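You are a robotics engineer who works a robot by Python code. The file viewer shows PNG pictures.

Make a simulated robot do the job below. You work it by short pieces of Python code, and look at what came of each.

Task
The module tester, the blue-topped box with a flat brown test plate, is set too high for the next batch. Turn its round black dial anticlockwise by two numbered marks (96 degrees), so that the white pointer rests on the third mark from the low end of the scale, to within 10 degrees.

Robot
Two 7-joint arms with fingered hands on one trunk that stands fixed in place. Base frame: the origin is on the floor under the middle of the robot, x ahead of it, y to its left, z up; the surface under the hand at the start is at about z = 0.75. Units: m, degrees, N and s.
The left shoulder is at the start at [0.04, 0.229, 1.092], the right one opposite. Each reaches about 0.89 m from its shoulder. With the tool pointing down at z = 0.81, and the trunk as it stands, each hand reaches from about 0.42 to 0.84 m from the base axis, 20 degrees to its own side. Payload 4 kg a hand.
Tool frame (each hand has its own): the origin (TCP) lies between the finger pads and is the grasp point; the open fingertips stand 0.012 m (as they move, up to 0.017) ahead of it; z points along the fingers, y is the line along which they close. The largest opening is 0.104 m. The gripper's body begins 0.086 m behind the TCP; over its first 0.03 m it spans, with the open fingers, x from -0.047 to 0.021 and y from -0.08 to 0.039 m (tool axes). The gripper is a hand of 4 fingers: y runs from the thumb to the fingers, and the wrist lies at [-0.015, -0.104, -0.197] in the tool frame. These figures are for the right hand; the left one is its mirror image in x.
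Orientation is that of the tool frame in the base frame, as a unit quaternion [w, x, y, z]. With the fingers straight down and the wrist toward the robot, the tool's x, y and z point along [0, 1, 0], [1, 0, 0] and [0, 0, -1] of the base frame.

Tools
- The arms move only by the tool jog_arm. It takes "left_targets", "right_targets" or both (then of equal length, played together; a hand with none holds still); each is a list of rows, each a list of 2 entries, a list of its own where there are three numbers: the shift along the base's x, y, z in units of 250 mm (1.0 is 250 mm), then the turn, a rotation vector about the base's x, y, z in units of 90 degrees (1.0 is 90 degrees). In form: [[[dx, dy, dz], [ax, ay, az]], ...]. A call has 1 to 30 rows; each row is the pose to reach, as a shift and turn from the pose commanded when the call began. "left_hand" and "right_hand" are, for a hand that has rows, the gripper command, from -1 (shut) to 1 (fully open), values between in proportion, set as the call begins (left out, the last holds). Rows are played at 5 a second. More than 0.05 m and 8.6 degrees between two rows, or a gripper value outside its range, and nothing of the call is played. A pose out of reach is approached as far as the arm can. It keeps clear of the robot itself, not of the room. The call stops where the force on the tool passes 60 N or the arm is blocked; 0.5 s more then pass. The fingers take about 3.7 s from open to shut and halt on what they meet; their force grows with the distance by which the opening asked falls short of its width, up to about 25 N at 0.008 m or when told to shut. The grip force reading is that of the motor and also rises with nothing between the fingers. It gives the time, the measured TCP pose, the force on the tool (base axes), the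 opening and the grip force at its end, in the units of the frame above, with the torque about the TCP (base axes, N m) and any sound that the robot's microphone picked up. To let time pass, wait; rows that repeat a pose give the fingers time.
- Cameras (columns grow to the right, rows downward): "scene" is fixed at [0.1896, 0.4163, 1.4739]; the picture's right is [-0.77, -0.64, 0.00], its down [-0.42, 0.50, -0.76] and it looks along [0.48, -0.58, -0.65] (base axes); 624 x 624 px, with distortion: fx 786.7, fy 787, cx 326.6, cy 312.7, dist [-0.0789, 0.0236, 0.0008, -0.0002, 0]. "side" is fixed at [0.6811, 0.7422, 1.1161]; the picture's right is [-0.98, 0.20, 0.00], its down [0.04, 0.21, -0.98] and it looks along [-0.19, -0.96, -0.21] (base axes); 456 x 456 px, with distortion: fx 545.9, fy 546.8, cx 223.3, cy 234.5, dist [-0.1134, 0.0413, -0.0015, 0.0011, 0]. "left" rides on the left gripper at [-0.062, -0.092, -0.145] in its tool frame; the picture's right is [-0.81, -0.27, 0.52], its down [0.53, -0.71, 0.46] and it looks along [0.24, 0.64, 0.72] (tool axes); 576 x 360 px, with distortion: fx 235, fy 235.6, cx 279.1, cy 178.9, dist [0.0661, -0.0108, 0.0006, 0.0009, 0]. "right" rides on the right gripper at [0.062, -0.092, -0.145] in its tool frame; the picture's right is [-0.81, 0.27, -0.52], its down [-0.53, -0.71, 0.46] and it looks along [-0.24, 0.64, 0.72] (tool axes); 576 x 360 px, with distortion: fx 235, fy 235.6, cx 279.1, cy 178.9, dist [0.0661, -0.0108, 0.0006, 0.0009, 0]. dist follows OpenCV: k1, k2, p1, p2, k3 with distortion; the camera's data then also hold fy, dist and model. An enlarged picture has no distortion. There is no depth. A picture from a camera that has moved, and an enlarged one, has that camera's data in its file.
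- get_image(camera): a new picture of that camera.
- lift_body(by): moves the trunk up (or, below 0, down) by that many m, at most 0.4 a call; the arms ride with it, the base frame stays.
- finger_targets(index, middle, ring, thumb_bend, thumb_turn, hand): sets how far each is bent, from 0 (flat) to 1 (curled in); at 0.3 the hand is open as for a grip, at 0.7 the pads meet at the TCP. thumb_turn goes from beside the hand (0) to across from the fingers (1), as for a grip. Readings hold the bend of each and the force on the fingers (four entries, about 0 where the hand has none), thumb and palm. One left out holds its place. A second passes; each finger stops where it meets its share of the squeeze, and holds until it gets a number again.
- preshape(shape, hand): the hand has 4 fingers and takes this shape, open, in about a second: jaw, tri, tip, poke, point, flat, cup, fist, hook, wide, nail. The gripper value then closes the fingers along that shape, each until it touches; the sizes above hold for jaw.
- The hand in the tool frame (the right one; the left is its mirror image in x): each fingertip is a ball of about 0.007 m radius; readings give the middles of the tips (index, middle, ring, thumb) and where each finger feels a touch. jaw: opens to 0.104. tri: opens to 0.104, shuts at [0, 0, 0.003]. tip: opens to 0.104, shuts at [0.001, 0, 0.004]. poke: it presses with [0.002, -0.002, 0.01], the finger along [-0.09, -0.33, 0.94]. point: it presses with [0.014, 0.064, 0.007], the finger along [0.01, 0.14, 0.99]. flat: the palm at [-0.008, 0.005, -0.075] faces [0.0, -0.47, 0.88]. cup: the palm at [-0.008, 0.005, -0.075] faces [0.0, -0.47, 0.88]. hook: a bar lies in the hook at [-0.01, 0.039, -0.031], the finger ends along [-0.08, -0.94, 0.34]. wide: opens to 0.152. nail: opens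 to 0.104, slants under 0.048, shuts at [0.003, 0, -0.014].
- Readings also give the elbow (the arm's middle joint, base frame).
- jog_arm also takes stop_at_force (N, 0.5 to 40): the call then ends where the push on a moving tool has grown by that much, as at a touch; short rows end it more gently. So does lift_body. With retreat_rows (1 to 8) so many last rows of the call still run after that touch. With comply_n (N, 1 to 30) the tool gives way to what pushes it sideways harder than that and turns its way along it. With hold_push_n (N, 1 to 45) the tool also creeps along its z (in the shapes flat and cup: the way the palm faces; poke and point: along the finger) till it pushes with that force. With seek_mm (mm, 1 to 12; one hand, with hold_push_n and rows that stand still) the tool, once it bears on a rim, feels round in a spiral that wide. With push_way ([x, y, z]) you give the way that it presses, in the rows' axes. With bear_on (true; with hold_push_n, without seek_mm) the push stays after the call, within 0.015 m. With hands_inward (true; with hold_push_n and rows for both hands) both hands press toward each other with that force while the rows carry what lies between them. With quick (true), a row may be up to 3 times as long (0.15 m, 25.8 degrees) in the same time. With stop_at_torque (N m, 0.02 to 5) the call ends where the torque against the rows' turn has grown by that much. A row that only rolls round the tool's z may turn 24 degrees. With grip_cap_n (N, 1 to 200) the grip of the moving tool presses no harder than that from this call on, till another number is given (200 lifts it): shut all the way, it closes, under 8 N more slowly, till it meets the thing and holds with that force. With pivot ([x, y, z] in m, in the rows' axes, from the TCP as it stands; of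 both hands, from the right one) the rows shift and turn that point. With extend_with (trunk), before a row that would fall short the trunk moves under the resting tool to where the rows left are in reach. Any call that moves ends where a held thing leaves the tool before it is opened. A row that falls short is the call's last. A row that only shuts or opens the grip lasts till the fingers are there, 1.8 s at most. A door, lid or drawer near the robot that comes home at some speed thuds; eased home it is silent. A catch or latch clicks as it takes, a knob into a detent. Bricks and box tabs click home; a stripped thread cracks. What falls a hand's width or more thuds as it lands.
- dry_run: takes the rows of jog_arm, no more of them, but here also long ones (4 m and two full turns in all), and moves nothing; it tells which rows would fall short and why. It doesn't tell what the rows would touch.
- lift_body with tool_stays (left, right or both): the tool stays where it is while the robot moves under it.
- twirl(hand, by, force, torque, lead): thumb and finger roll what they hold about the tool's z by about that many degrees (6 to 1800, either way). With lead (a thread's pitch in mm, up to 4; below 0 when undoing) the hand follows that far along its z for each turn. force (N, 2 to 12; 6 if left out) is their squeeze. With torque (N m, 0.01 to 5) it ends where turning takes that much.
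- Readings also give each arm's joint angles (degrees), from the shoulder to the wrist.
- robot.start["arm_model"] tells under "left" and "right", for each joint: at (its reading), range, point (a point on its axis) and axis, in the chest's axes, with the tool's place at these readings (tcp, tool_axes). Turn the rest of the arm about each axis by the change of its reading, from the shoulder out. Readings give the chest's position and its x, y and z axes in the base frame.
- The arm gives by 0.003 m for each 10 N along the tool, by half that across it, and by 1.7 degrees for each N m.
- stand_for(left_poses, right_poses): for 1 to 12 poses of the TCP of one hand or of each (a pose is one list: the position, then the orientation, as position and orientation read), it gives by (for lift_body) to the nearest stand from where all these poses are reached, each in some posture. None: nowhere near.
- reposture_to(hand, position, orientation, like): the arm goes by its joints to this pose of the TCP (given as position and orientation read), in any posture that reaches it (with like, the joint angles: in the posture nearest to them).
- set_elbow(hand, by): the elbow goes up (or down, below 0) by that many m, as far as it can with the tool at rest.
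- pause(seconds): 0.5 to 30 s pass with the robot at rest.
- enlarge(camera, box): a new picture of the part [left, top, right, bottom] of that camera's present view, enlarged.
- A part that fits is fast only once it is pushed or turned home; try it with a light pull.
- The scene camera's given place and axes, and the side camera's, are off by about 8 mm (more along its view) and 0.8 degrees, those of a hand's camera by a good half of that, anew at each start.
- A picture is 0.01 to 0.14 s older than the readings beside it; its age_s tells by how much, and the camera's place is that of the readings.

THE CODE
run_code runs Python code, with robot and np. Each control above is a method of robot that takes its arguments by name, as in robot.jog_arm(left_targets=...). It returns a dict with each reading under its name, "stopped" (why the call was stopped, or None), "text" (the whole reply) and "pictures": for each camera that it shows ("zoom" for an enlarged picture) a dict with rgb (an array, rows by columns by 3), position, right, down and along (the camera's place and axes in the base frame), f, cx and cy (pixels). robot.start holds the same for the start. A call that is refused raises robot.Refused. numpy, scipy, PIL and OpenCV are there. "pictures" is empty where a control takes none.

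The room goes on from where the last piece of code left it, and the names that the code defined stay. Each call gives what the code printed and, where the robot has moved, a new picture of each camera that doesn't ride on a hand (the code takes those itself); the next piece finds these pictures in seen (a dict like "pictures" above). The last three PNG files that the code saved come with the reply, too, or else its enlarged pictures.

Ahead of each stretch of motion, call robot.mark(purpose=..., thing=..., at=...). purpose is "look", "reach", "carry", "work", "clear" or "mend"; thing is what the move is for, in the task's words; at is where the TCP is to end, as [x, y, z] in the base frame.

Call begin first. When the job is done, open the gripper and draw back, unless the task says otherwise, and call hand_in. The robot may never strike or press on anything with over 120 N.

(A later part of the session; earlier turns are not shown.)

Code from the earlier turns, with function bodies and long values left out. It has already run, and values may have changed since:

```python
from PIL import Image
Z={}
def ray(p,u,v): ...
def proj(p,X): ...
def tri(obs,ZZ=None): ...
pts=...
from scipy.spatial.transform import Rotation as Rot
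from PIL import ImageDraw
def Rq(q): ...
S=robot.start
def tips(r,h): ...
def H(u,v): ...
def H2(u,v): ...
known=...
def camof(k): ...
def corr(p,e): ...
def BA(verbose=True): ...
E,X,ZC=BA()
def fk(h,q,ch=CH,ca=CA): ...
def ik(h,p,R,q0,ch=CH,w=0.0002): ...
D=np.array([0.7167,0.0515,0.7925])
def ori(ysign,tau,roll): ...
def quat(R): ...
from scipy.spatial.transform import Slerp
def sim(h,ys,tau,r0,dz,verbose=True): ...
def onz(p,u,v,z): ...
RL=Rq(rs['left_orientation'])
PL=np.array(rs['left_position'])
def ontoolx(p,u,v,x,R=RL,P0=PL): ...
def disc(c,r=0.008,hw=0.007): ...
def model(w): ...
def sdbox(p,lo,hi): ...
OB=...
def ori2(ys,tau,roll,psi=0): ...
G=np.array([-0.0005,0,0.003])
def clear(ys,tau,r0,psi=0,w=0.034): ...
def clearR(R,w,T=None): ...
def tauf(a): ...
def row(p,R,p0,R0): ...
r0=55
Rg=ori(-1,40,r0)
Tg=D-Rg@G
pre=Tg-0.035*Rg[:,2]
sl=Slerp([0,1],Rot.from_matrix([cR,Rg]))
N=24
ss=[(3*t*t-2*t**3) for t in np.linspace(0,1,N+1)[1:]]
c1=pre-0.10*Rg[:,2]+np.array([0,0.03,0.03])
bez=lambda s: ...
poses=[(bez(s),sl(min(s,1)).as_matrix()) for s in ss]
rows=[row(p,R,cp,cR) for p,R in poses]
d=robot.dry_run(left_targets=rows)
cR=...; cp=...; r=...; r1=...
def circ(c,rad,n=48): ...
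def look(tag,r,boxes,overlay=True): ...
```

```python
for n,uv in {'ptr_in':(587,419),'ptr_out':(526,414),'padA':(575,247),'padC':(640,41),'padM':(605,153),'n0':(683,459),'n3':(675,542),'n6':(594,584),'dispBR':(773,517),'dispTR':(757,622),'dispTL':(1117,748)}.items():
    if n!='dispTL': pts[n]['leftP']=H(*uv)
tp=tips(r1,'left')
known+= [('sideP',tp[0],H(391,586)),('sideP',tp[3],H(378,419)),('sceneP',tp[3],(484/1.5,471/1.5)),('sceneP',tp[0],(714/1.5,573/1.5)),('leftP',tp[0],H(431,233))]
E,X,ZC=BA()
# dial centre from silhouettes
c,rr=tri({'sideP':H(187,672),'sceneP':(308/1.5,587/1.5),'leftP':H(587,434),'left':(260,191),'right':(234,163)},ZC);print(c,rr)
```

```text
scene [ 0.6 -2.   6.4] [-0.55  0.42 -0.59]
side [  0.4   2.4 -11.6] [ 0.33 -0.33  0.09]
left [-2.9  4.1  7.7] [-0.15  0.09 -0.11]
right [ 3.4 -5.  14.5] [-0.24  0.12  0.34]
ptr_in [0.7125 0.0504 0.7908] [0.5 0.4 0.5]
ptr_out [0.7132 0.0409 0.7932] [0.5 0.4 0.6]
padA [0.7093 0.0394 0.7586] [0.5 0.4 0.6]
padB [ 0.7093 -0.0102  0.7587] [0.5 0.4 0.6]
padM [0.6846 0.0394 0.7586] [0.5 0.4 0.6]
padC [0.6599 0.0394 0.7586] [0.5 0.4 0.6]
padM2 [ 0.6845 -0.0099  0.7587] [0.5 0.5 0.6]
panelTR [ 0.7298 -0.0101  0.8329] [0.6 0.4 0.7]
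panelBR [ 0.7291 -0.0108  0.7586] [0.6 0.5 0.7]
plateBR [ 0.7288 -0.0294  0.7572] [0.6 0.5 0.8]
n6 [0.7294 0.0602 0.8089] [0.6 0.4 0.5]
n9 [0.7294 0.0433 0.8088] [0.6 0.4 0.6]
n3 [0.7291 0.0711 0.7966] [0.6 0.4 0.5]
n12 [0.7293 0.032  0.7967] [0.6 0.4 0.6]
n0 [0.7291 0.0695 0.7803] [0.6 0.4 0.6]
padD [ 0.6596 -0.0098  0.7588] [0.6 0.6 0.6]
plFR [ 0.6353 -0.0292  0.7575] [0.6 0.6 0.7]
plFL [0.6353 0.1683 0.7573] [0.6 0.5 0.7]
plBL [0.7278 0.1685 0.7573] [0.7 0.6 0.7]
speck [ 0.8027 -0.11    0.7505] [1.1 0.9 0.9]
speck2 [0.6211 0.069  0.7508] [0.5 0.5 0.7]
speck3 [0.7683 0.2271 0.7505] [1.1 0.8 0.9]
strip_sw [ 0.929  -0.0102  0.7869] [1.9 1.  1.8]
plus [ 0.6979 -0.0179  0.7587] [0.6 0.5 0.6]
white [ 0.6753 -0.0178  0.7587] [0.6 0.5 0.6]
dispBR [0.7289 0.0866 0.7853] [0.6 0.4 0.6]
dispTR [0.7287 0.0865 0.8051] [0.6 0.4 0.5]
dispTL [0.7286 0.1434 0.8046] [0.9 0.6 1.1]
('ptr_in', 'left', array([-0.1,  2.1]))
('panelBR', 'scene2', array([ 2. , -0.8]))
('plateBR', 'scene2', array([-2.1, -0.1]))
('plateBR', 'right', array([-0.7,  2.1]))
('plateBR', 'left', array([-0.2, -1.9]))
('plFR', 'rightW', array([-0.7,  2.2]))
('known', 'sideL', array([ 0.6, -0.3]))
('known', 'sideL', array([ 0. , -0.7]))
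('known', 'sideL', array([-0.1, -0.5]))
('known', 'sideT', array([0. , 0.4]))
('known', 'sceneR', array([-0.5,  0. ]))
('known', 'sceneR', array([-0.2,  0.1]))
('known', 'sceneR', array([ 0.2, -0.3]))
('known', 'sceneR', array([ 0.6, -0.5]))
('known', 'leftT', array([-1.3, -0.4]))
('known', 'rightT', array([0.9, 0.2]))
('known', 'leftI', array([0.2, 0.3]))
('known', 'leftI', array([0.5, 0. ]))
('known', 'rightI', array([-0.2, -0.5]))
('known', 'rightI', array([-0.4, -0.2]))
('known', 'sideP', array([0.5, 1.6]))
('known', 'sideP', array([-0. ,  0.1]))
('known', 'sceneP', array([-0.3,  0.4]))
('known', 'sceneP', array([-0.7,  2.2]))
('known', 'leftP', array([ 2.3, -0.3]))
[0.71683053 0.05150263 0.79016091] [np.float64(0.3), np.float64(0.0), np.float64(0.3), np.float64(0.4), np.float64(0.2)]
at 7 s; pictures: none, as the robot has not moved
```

```python
D=np.array([0.7170,0.0515,0.7903])
for o in OB:
    OB[o]=(OB[o][0]+[0.0003,0,-.002],OB[o][1]+[0.0003,0,-.002])
R1=Rq(r1['left_orientation']);P1=np.array(r1['left_position'])
for o in [{'sideP':H(391,586),'leftP':H(431,233),'sceneP':(714/1.5,573/1.5)},{'sideP':H(378,419),'sceneP':(484/1.5,471/1.5)},
          {'sideP':H(485,593),'leftP':H(417,128)},{'sideP':H(513,336),'leftP':H(537,527),'sceneP':(611/1.5,488/1.5)}]:
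    c,rr=tri(o,ZC);print(c.round(4),(R1.T@(c-P1)).round(4),rr)
print('idx PIP',ontoolx(ZC['sideP'],*H(613,524),-0.013,R1,P1))
def onx(p,u,v,x):
    o,d=ray(p,u,v);return o+d*(x-o[0])/d[0]
def ang(v): return np.degrees(np.arctan2(-v[1],v[2]))
for k in ['scene','left','right','leftP']:
    print(k,ang(onx(ZC[k],*pts['ptr_out'][k],.7128)-onx(ZC[k],*pts['ptr_in'][k],.7128)))
for n in ['n0','n3','n6','n9','n12']: print(n,ang(X[n]-D))
r=robot.get_image(camera='left');print(r['pictures']['left']['position'], P1+R1@np.array([-.062,-.092,-.145]))
d=robot.dry_run(left_targets=[[[0,0,0],[0,0,0]]]);print(d['text']);print(tips(r1,'left').round(4))
```

```text
[0.6864 0.0184 0.7862] [0.0006 0.0245 0.0031] [np.float64(0.2), np.float64(0.1), np.float64(0.2)]
[0.687  0.0473 0.8265] [ 0.0008 -0.0251  0.0036] [np.float64(0.1), np.float64(0.1)]
[0.6713 0.0121 0.7805] [-0.0076  0.0329 -0.0097] [np.float64(0.2), np.float64(0.2)]
[0.6662 0.0469 0.8381] [-0.0071 -0.0343 -0.0168] [np.float64(0.1), np.float64(0.1), np.float64(0.1)]
idx PIP [-0.013       0.03224406 -0.032626  ]
scene 73.8121203027101
left 76.9954149280553
right 68.24644154091779
leftP 71.65643256312057
n0 -119.0909236406848
n3 -72.1366550605911
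n6 -25.05003182864782
n9 23.78439449607996
n12 71.87779080427975
[0.5331 0.0463 0.9091] [0.5327413  0.04788255 0.90860359]
every row is in reach
left fingertips at the last pose, as now bent (base frame): [[0.687, 0.021, 0.787], [0.654, 0.004, 0.833], [0.658, -0.009, 0.846], [0.688, 0.049, 0.828]]
[[ 0.6858  0.02    0.7855]
 [ 0.6539  0.0038  0.8321]
 [ 0.6568 -0.0092  0.8451]
 [ 0.6869  0.0478  0.8266]]
at 7 s; pictures: scene, side
```

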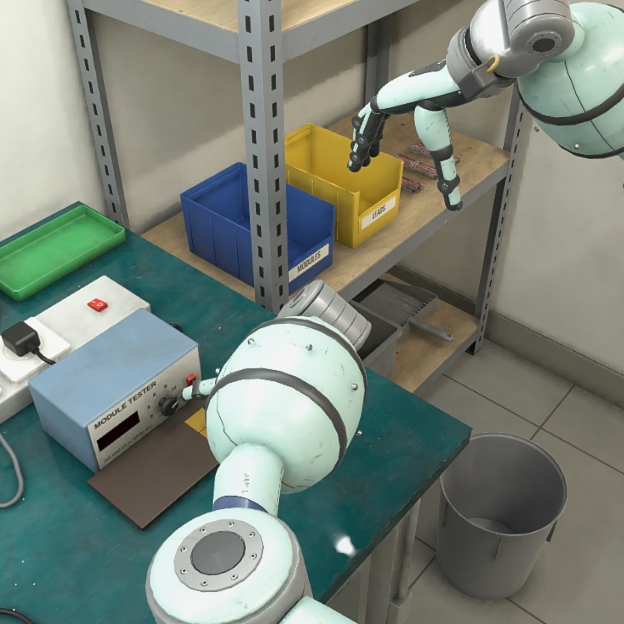

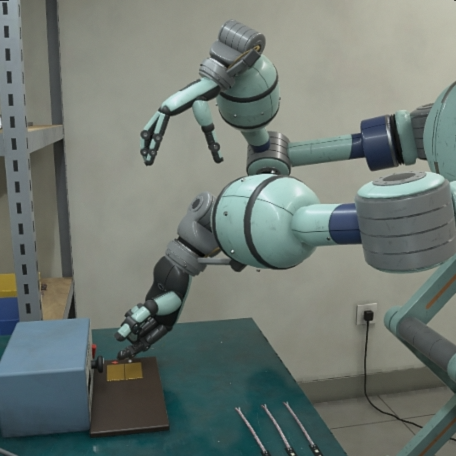

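```python
def model(w):
    y=w/2+0.007;k=(0.0356-w)/2
    return {'itip':[((.0005,y,.0033),.007),((.0005,y+.005,.006),.0035)],'ttip':[((0.0006,-y,.0036),.007),((0,-y-.005,.006),.004)],
    'idip':disc((-.0006,.033-.7*k,-.0097+.3*k),.0072),'ipip':disc((-.006,.0323-.5*k,-.033)),'tip_':disc((0,-.0343+.7*k,-.0168)),
    'ring':disc((.03,.025,-.0343))+disc((.027,-.0016,-.038),.007),'mid':disc((.012,.034,-.029)),'mcp':[((.036,.029,-.08),.01),((-.012,.032,-.081),.01)],
    'thm':[((-.003,-.035,-.052),.012),((-.006,-.03,-.08),.018)],
    'cam':[(np.array((-.062,-.092,-.145))-.012*np.array([.24,.64,.72]),.02)],'wrist':[((.015,-.104,-.197),.048),((.015,-.065,-.147),.045)]}
G=np.array([0.0005,0,0.0033])
def drawmodel(cam,box,r,w,name,s=2):
    p=corr(robot.enlarge(camera=cam,box=box)['pictures']['zoom'],E[cam])
    R=Rq(r['left_orientation']);T=np.array(r['left_position'])
    im=Image.fromarray(p['rgb']);im=im.resize((int(im.width*s),int(im.height*s)),Image.LANCZOS);dr=ImageDraw.Draw(im)
    for n,sp in model(w).items():
        for c,rad in sp:
            Xt=T+R@np.array(c);u,v=proj(p,Xt)*s;rr=max(1,s*p['f']*rad/((Xt-p['position'])@p['along']))
            dr.ellipse([u-rr,v-rr,u+rr,v+rr],outline='red')
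    im.save(name);return p
pa=drawmodel('side',[160,190,280,310],r1,.0356,'m1.png')
pb=drawmodel('right',[0,80,200,300],r1,.0356,'m2.png')
pb=drawmodel('right',[70,110,170,190],r1,.0356,'m3.png')
for tau,ro,w in [(40,55,.0356),(40,55,.031),(40,52,.031),(42,52,.031),(42,50,.031),(42,50,.0356),(42,48,.0356),(52,-44,.031),(54,-44,.031),(54,-46,.031),(56,-46,.031),(56,-48,.031)]: print(tau,ro,w,clearR(ori(-1,tau,ro),w))
```

```text
40 55 0.0356 {'idip/plate': -0.5, 'itip/plate': 2.9, 'ttip/box': 4.8, 'itip/box': 5.1, 'ipip/plate': 5.6, 'ring/switch': 6.0}
40 55 0.031 {'idip/plate': 0.6, 'itip/plate': 4.8, 'ttip/box': 4.8, 'itip/box': 5.1, 'ring/switch': 6.0, 'ipip/plate': 6.6}
40 52 0.031 {'idip/plate': 1.8, 'ttip/box': 4.8, 'itip/box': 5.1, 'itip/plate': 5.6, 'ring/switch': 6.0, 'ipip/plate': 8.2}
42 52 0.031 {'idip/plate': 2.1, 'ring/switch': 4.6, 'ttip/box': 4.8, 'itip/box': 5.1, 'itip/plate': 5.5, 'ipip/plate': 8.9}
42 50 0.031 {'idip/plate': 2.9, 'ttip/box': 4.8, 'ring/switch': 4.9, 'itip/box': 5.1, 'itip/plate': 6.1}
42 50 0.0356 {'idip/plate': 2.0, 'itip/plate': 4.3, 'ttip/box': 4.8, 'ring/switch': 4.9, 'itip/box': 5.1}
42 48 0.0356 {'idip/plate': 2.9, 'ttip/box': 4.8, 'itip/plate': 4.9, 'itip/box': 5.1, 'ring/switch': 5.8}
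52 -44 0.031 {'ring/box': 3.4, 'ttip/box': 4.8, 'itip/box': 5.1, 'ttip/plate': 6.9, 'cam/table': 7.1, 'wrist/table': 36.0}
54 -44 0.031 {'ring/box': 2.2, 'ttip/box': 4.8, 'itip/box': 5.1, 'ttip/plate': 6.9, 'cam/table': 10.7, 'wrist/table': 38.8}
54 -46 0.031 {'ring/box': 1.7, 'ttip/box': 4.8, 'itip/box': 5.1, 'cam/table': 6.1, 'ttip/plate': 6.3, 'wrist/table': 32.0}
56 -46 0.031 {'ring/box': 0.8, 'ttip/box': 4.8, 'itip/box': 5.1, 'ttip/plate': 6.3, 'cam/table': 9.6, 'wrist/table': 34.5}
56 -48 0.031 {'ring/box': 0.1, 'ttip/box': 4.8, 'cam/table': 4.8, 'itip/box': 5.1, 'ttip/plate': 5.7, 'tip_/plate': 8.5, 'wrist/table': 27.6}
at 7 s; pictures: m1.png, m2.png, m3.png
```

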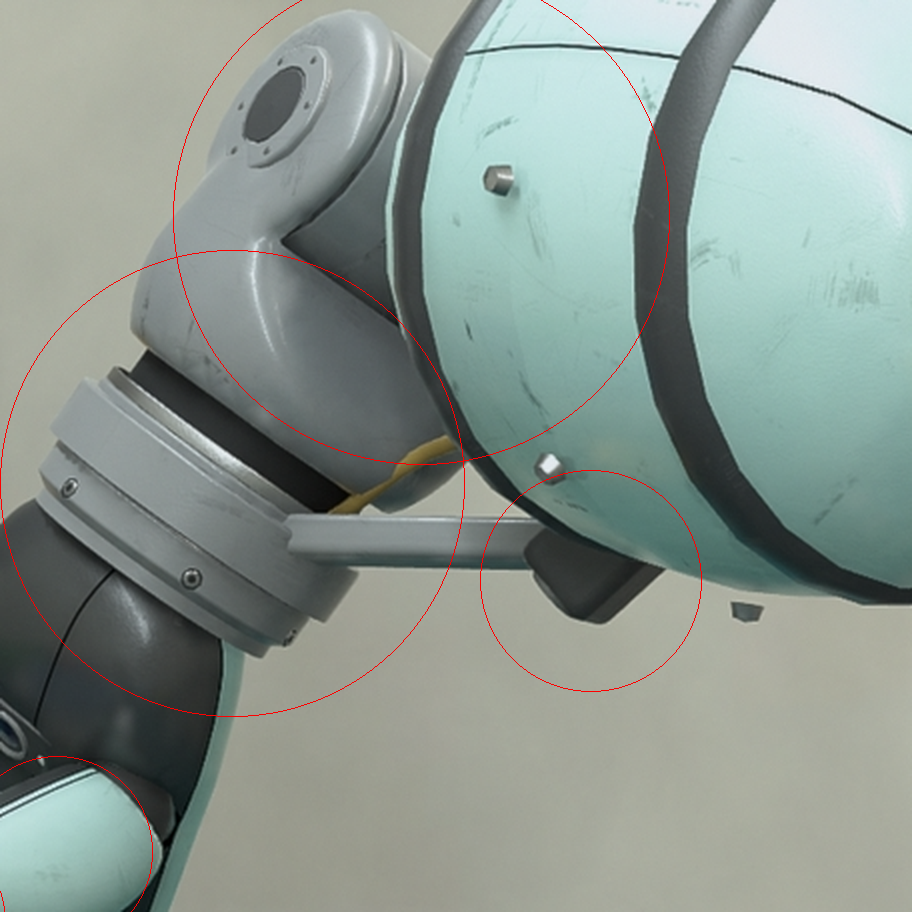

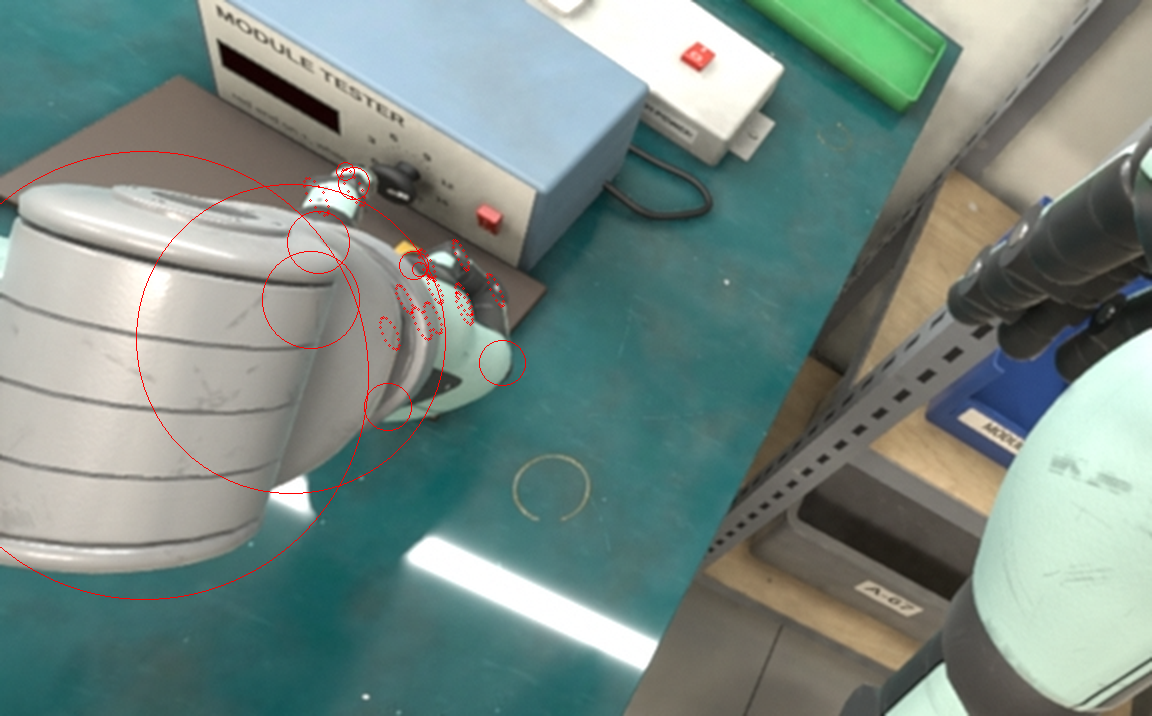

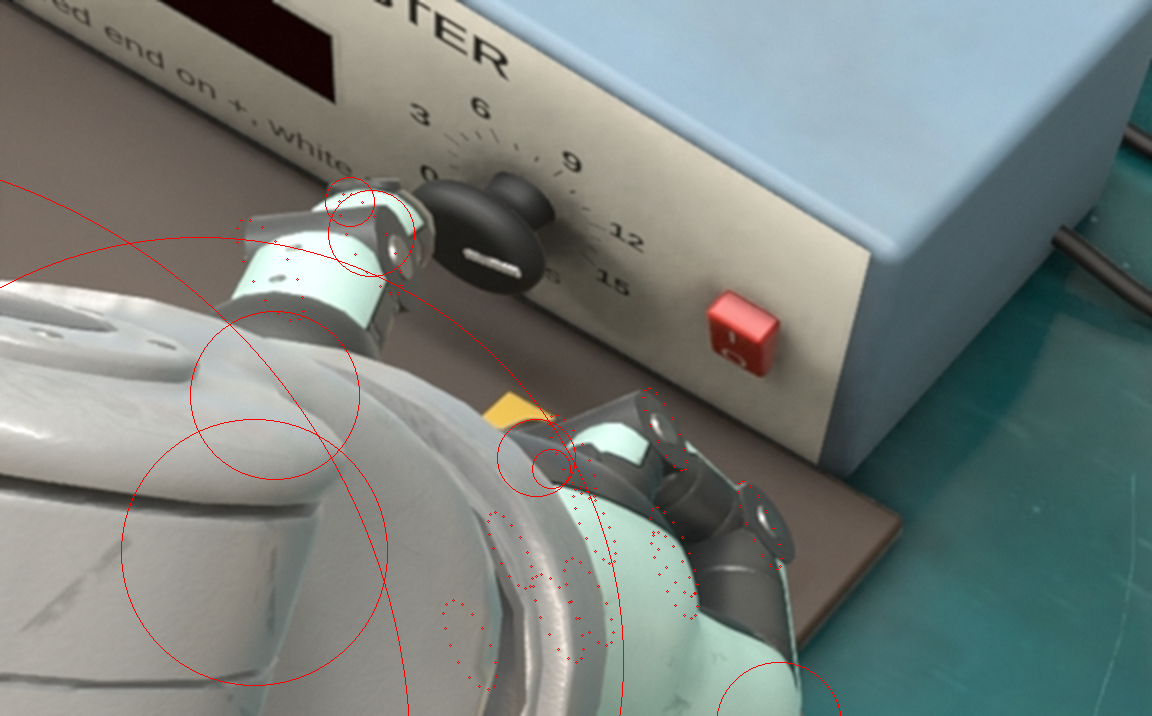

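```python
r0=51;tau0=42
def meas(r): return np.array(r['left_position']),Rq(r['left_orientation'])
def path(r,T,R,n):
    p0,R0=meas(r);sl=Slerp([0,1],Rot.from_matrix([R0,R]))
    return [row(p0+(T-p0)*s,sl(min(1,s)).as_matrix(),p0,R0) for s in [3*t*t-2*t**3 for t in np.linspace(0,1,n+1)[1:]]]
def state(r):
    p,R=meas(r);t=tips(r,'left');mid=(t[0]+t[3])/2
    y=R[:,1];z=R[:,2]
    print('stopped',r['stopped'],'grasp-D mm',((p+R@G-D)*1000).round(1),'tipsmid-D',((mid-D)*1000).round(1),'roll',round(np.degrees(np.arctan2(-y[2],-y[1])),1),'tau',round(np.degrees(np.arccos(z[0])),1),'psi',round(np.degrees(np.arcsin(y[0])),1))
    print('\n'.join(l for l in r['text'].split('\n') if not l.startswith(('right','chest a','trunk'))))
Rg=ori(-1,tau0,r0);Tg=D-Rg@G-0.001*Rg[:,1]+[-0.0005,0,0]
robot.mark(purpose='reach',thing='round black dial',at=[float(v) for v in Tg])
r2=robot.jog_arm(left_targets=path(r1,Tg,Rg,9),left_hand=-1+2*30.5/104,stop_at_force=5)
state(r2)
look('G',r2,{'side':[65,315,145,395],'right':[70,110,170,180],'left':[230,150,350,260]})
```

```text
stopped None grasp-D mm [-0.3  0.8  0.7] tipsmid-D [-0.5  2.1  0.3] roll 51.6 tau 41.8 psi -0.1
t: 8.9
left_position: [0.7139, 0.0509, 0.7921]
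left_orientation: [-0.397, 0.822, -0.178, 0.367]
left_wrist_force: [0.7, -0.7, 0.3]
left_moment: [0.02, 0.02, 0.01]
left_gripper_width: 0.0286
left_grasp_force: 0.1
left_shape: tip
left_bend: [0.57, 0.93, 0.95, 0.59, 1.0]
left_finger forces: [0.0, 0.0, 0.1, 0.1, 0.0, 0.0]
left_fingertips: [[-0.0012, 0.0232, 0.0045], [0.0093, -0.0043, -0.0465], [0.0251, -0.0074, -0.0559], [0.0001, -0.0242, 0.0035]]
left_joint angles: [76.8, 9.6, -89.0, 67.6, 43.2, -68.8, -57.8]
left_elbow: [0.3749, 0.2553, 1.0099]
left joints allow a turn about the tool's z of: [40.0, -160.0]
chest position: [0.0148, -0.0003, 1.0886]
sideG tip 418 648 56
sideG tip 395 459 59
rightG tip 520 385 42
rightG tip 346 143 46
leftG tip 497 278 57
leftG tip 606 626 68
at 9 s; pictures: scene, side, sideG.png, rightG.png, leftG.png
```

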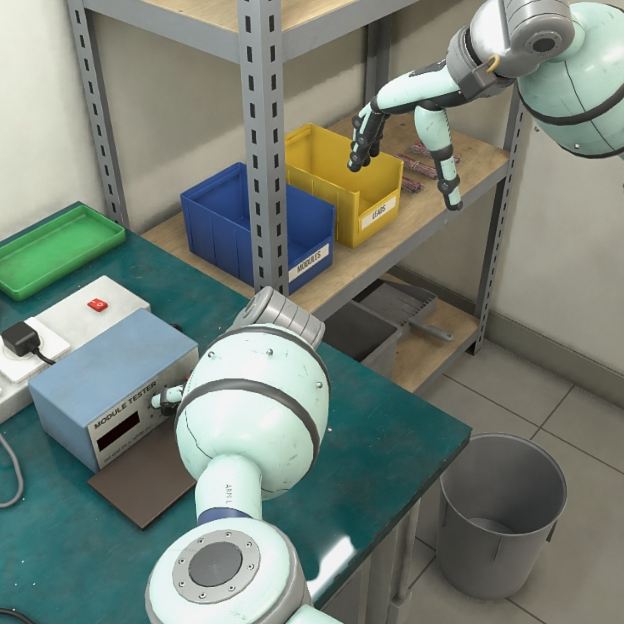

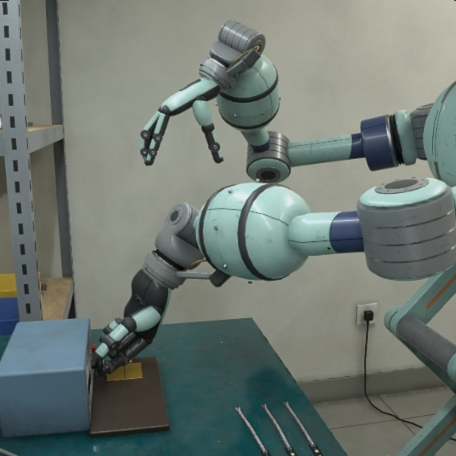

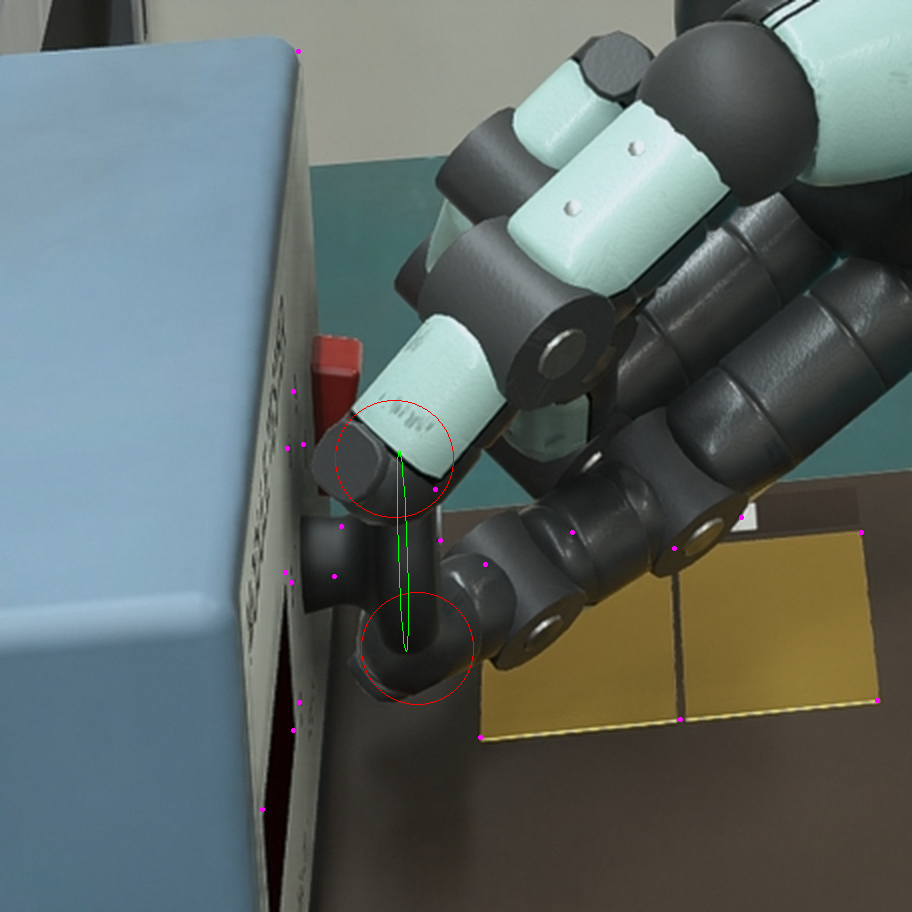

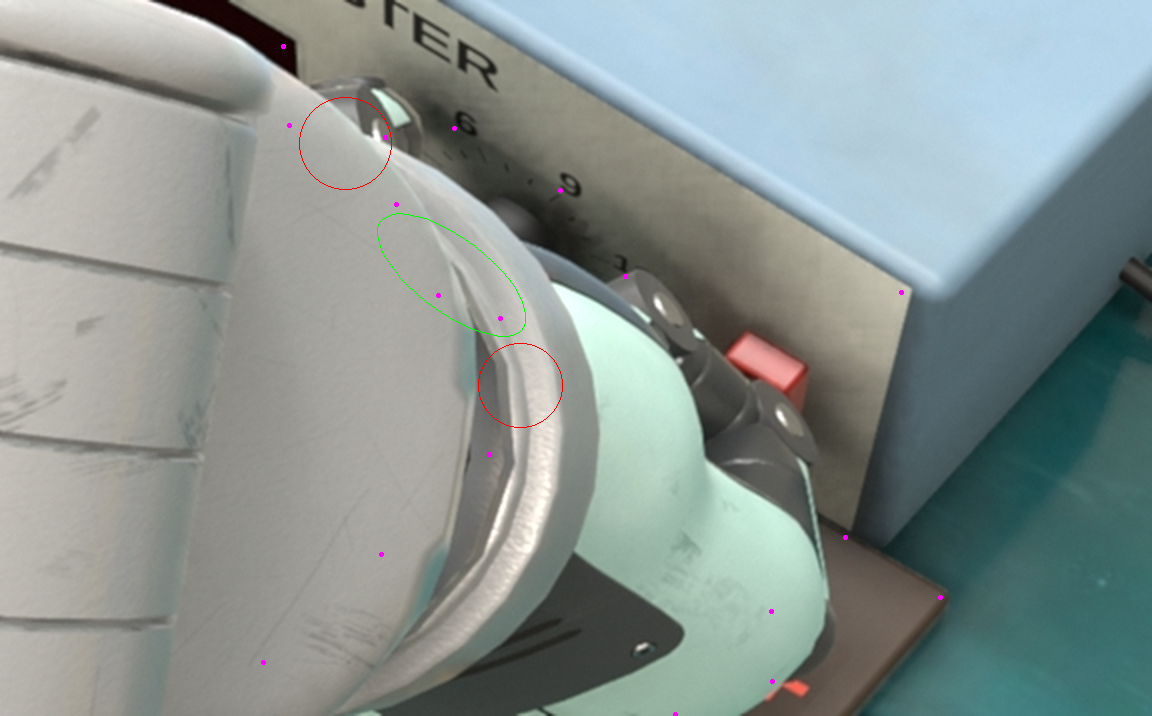

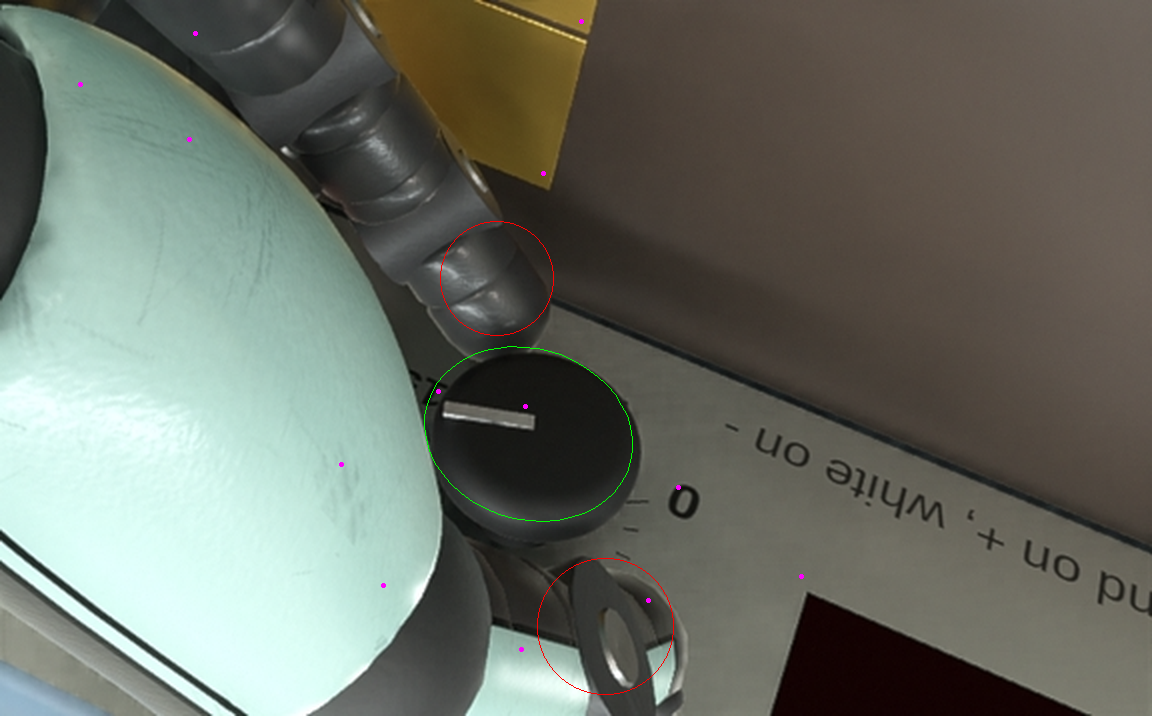

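```python
p2,R2=meas(r2)
sh=np.array([0.0002,-0.0007,-0.0005])
robot.mark(purpose='reach',thing='round black dial',at=[float(v) for v in p2+sh])
r3=robot.jog_arm(left_targets=[row(p2+sh,R2,p2,R2)]*4,left_hand=-1,grip_cap_n=12)
state(r3)
look('C',r3,{'side':[65,315,145,395],'left':[230,150,350,260]},overlay=False)
```

```text
stopped None grasp-D mm [-0.9  0.   0.9] tipsmid-D [-1.3  0.2  0.3] roll 51.5 tau 41.9 psi -0.1
t: 10.8
left_position: [0.7133, 0.0501, 0.7923]
left_orientation: [-0.396, 0.823, -0.178, 0.367]
left_wrist_force: [-0.2, 0.6, -0.7]
left_mean force: [0.18, -0.47, 0.07]
left_moment: [0.01, 0.01, -0.02]
left_gripper_width: 0.0175
left_grasp_force: 12.5
left_shape: tip
left_bend: [0.61, 0.99, 1.0, 0.63, 1.0]
left_finger forces: [12.4, 0.0, 0.0, 0.0, 10.7, 0.0]
left_fingertips: [[-0.0003, 0.0165, 0.004], [0.0088, -0.003, -0.0566], [0.0252, -0.0053, -0.065], [0.0001, -0.0158, 0.0027]]
left_touch: [[-0.0001, 0.0132, 0.0058], -, -, [0.0007, -0.0111, 0.0043]]
left_joint angles: [76.8, 9.5, -89.0, 67.5, 43.1, -68.7, -57.7]
left_elbow: [0.3753, 0.2572, 1.0108]
left joints allow a turn about the tool's z of: [40.0, -160.0]
chest position: [0.015, -0.0002, 1.0886]
at 11 s; pictures: scene, side, sideC.png, leftC.png
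```

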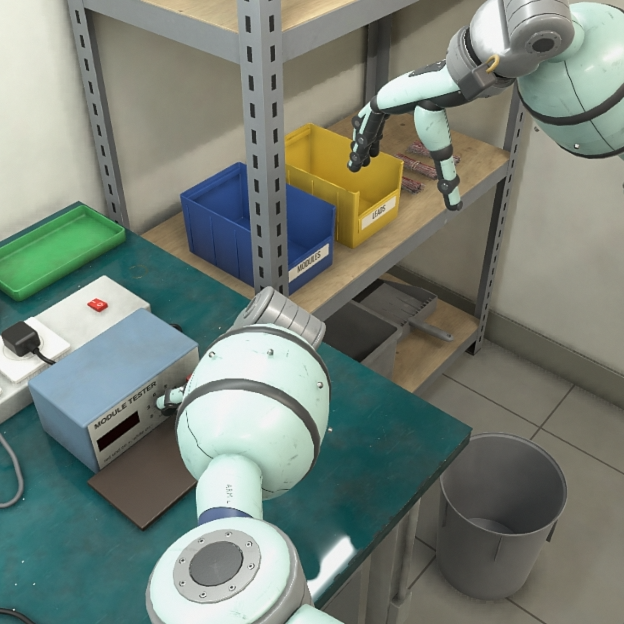

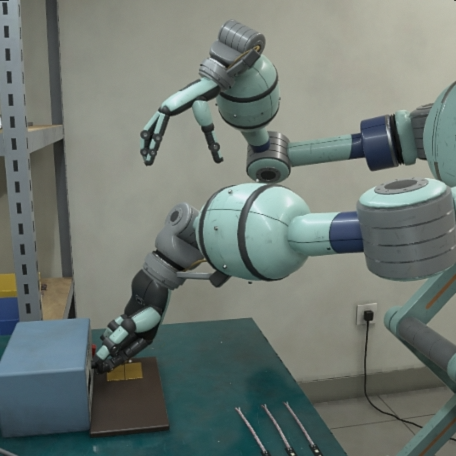

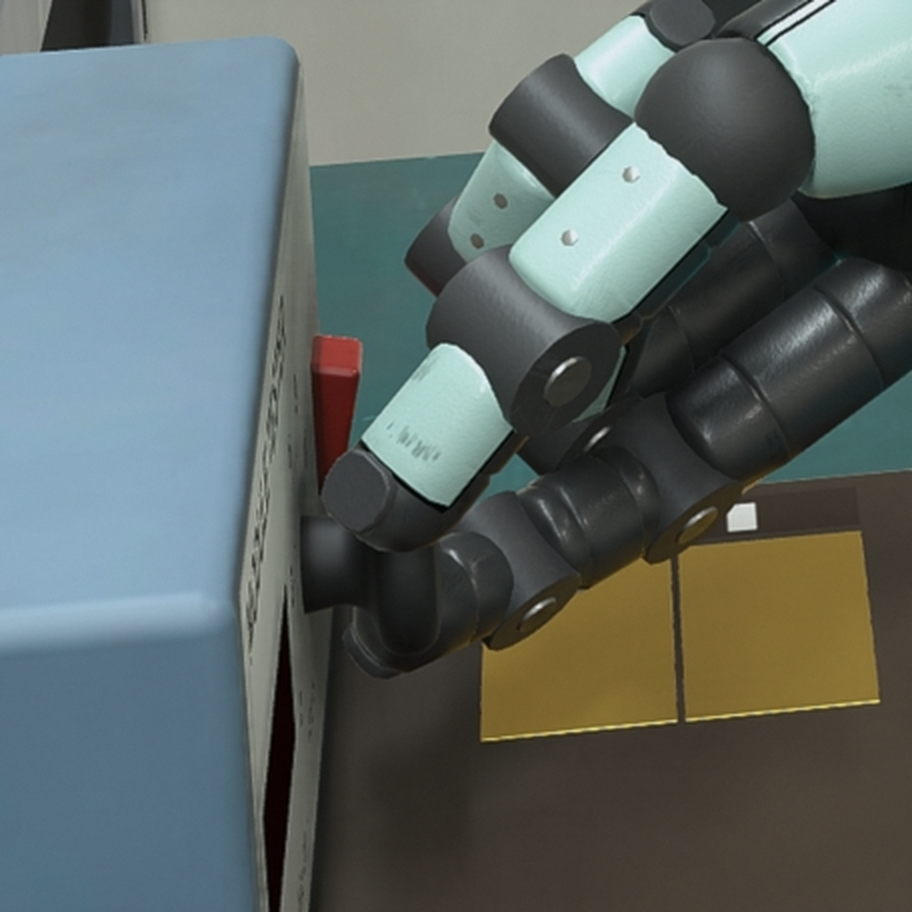

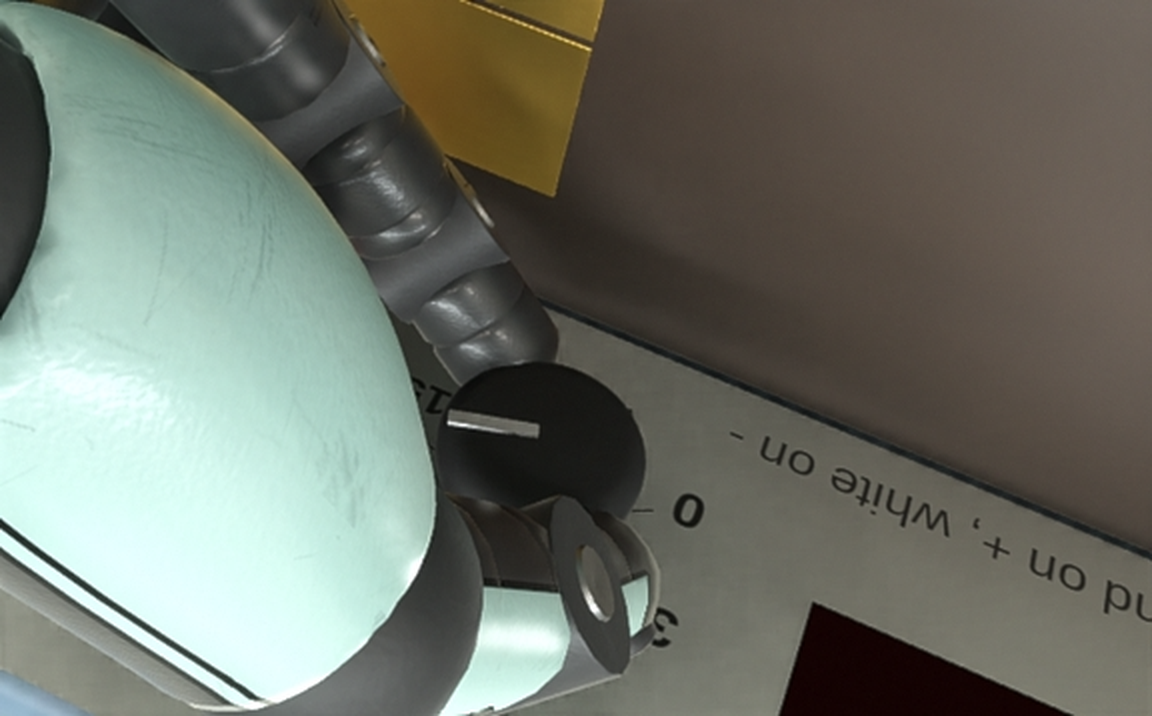

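```python
p3,R3=meas(r3)
Gp=R3.T@(D-p3);print('pivot in tool',Gp)
Gp=(Gp+G)/2
def tauf(a): return 42+11*np.clip((a-16)/80,0,1)**1.3
def turn_rows(r,a0,a1,n,fix=np.zeros(3)):
    p0,R0=meas(r);Ra=ori(-1,tauf(a0),r0-a0);c=p0+R0@Gp;rows=[]
    for t in np.linspace(0,1,n+1)[1:]:
        s=0.5*t+0.5*(3*t*t-2*t**3);a=a0+(a1-a0)*s
        R=ori(-1,tauf(a),r0-a)@Ra.T@R0
        rows.append(row(c+fix*s-R@Gp,R,p0,R0))
    return rows,c+fix-R@Gp
rows,Te=turn_rows(r3,0,96,18);print(robot.dry_run(left_targets=rows)['text'])
rows,_=turn_rows(r3,0,72,14)
robot.mark(purpose='work',thing='round black dial',at=[float(v) for v in Te])
r4=robot.jog_arm(left_targets=rows,stop_at_force=12)
state(r4)
look('T',r4,{'side':[60,220,296,456],'right':[70,110,170,180],'left':[230,150,350,260]},overlay=False)
```

```text
pivot in tool [0.00072705 0.00068306 0.00431912]
every row is in reach
left fingertips at the last pose, as now bent (base frame): [[0.718, 0.04, 0.803], [0.688, 0.092, 0.827], [0.696, 0.105, 0.836], [0.717, 0.064, 0.78]]
stopped None grasp-D mm [1.1 2.3 0.1] tipsmid-D [ 0.7  1.8 -0.2] roll -21.0 tau 49.0 psi 0.0
t: 14.1
left_position: [0.7156, 0.0546, 0.7924]
left_orientation: [0.171, 0.921, 0.064, 0.344]
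left_wrist_force: [-3.0, -1.1, -0.1]
left_moment: [0.01, 0.0, 0.03]
left_gripper_width: 0.0157
left_grasp_force: 12.3
left_shape: tip
left_bend: [0.61, 1.0, 1.0, 0.64, 1.0]
left_finger forces: [12.1, 0.0, 0.0, 0.0, 11.9, 0.1]
left_fingertips: [[-0.0003, 0.0165, 0.004], [0.0084, -0.002, -0.0589], [0.0247, -0.0045, -0.0662], [0.0001, -0.0158, 0.0027]]
left_touch: [[0.0003, 0.0127, 0.0053], -, -, [-0.0003, -0.0112, 0.0046]]
left_joint angles: [53.5, 26.6, -55.8, 70.6, 98.2, -31.3, -88.6]
left_elbow: [0.3073, 0.3603, 0.9163]
left joints allow a turn about the tool's z of: [210.0, -20.0]
chest position: [0.0158, -0.0002, 1.0927]
at 14 s; pictures: scene, side, sideT.png, rightT.png, leftT.png
```

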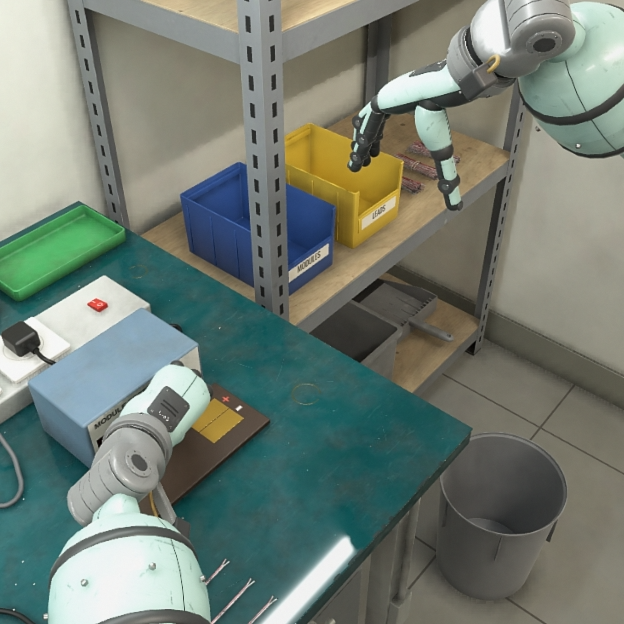

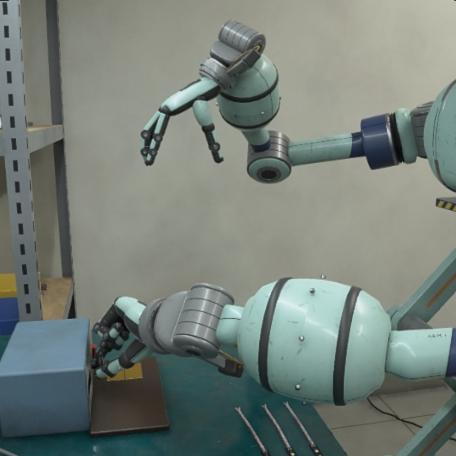

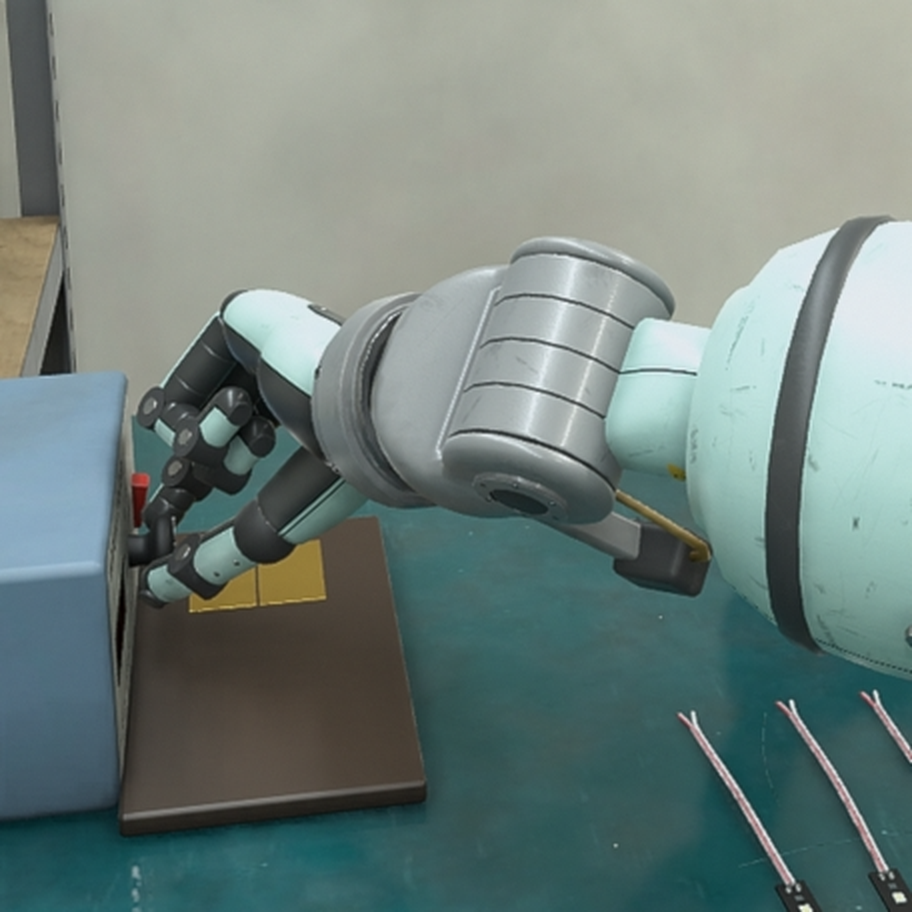

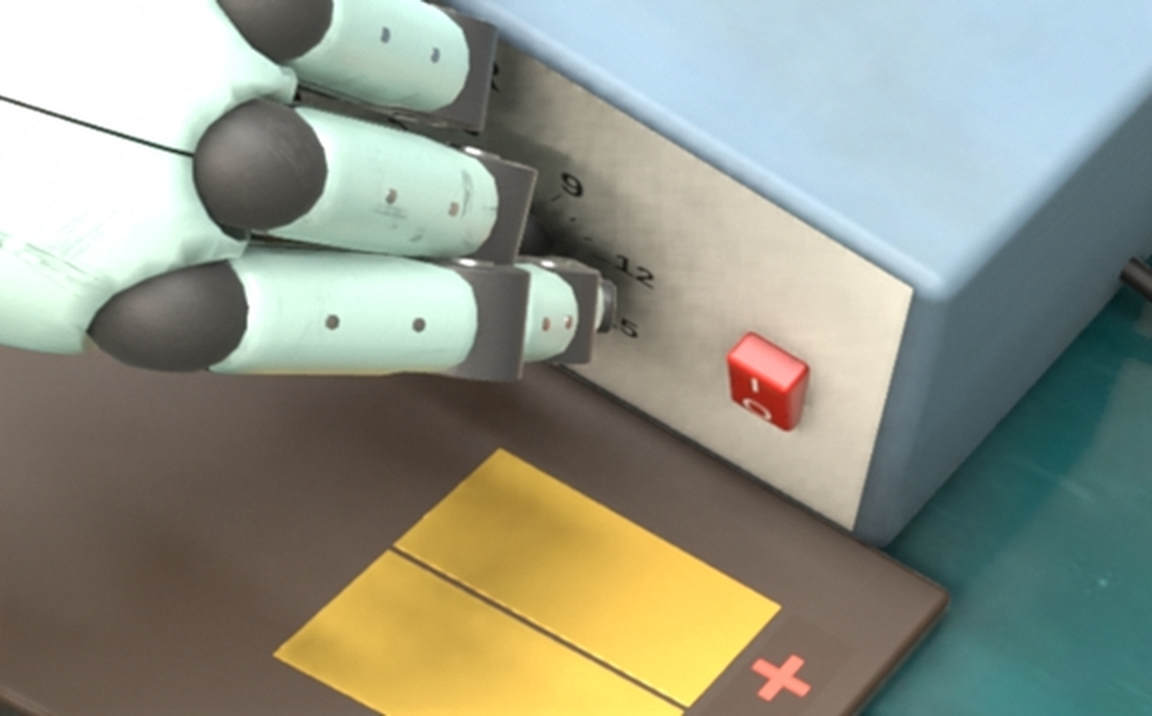

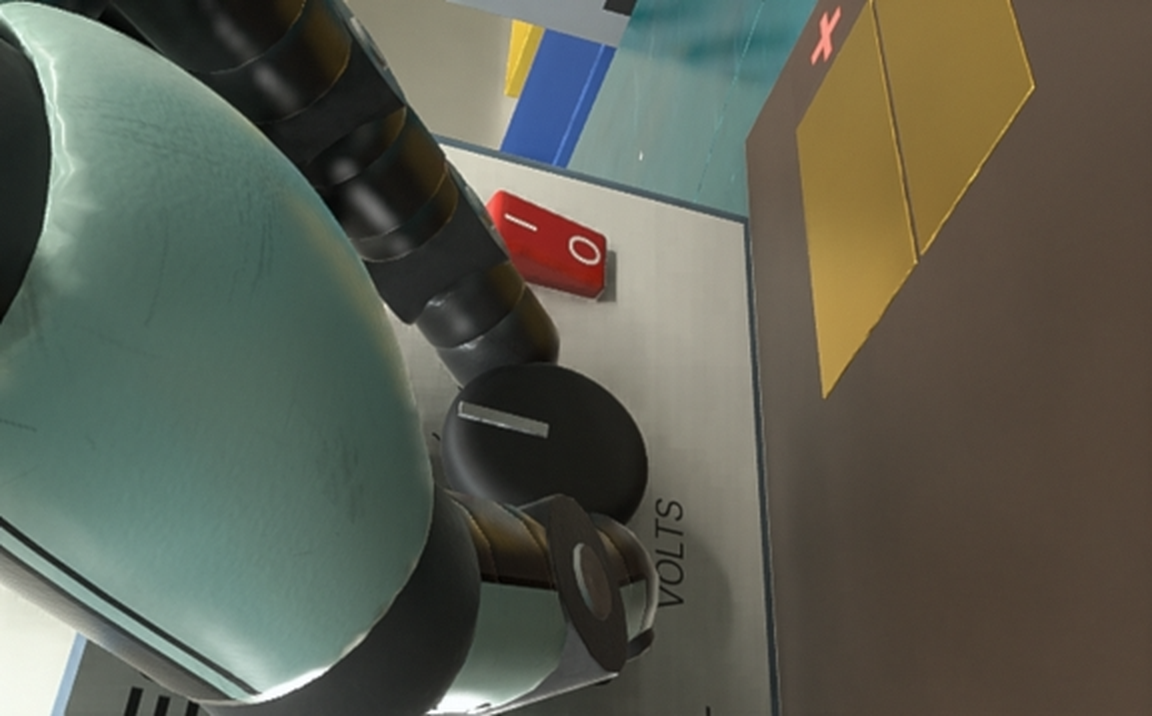

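```python
def pang(k,cam,a,b,s=2):
    p=corr(Z[k],E[cam]);return ang(onx(p,b[0]/s,b[1]/s,.7128)-onx(p,a[0]/s,a[1]/s,.7128))
print('before',pang('leftC','left',(539,430.5),(448,417.5)),'now',pang('leftT','left',(548,430),(459,409)))
p=corr(Z['leftT'],E['left']);print('panel bottom edge',ang(onx(p,745,223,.7291)-onx(p,772,712,.7291)),'panel side edge',ang(onx(p,445,146,.7291)-onx(p,745,223,.7291)))
pL=corr(c0:=robot.start['pictures'].get('left',Z['leftF']),E['left'])
Image.fromarray(Z['leftF']['rgb']).save('lf.png')
q=np.array(r4['left_joint angles'])
for a in (72,84,96,100):
    R=ori(-1,tauf(a),r0-a);q,e=ik('left',D-R@G,R,q);Pj=fk('left',q)[2]
    b=Pj[5]+(Pj[3]-Pj[5])*0.37
    print(a,round(tauf(a),1),q.round(),'elb',Pj[3].round(3),'bulb',b.round(3),clearR(R,.024))
pm=drawmodel('side',[170,300,290,420],r4,.02,'m1.png')
pm=drawmodel('side',[70,285,170,385],r4,.02,'m2.png')
```

```text
before 71.11036671342467 now -0.35931466596753014
panel bottom edge 112.21821133586343 panel side edge -0.3788791189984287
72 48.9 [ 54.  24. -54.  66. 100. -33. -93.] elb [0.312 0.346 0.914] bulb [0.491 0.258 0.907] {'ttip/box': 4.8, 'itip/box': 5.1, 'ring/box': 7.3}
84 50.9 [  48.   20.  -42.   59.  113.  -39. -107.] elb [0.301 0.327 0.888] bulb [0.49  0.265 0.878] {'ttip/box': 4.8, 'itip/box': 5.1, 'ring/box': 5.9, 'cam/table': 29.6}
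96 53.0 [  46.   15.  -33.   50.  123.  -48. -117.] elb [0.299 0.303 0.875] bulb [0.493 0.266 0.85 ] {'ring/box': 2.7, 'ttip/box': 4.8, 'itip/box': 5.1, 'cam/table': 6.6, 'wrist/table': 34.0}
100 53.0 [  45.   14.  -30.   47.  126.  -50. -121.] elb [0.298 0.295 0.872] bulb [0.493 0.265 0.841] {'cam/table': -2.5, 'ring/box': 1.6, 'ttip/box': 4.8, 'itip/box': 5.1, 'ttip/plate': 8.1, 'wrist/table': 20.5}
at 14 s; pictures: lf.png, m1.png, m2.png
```

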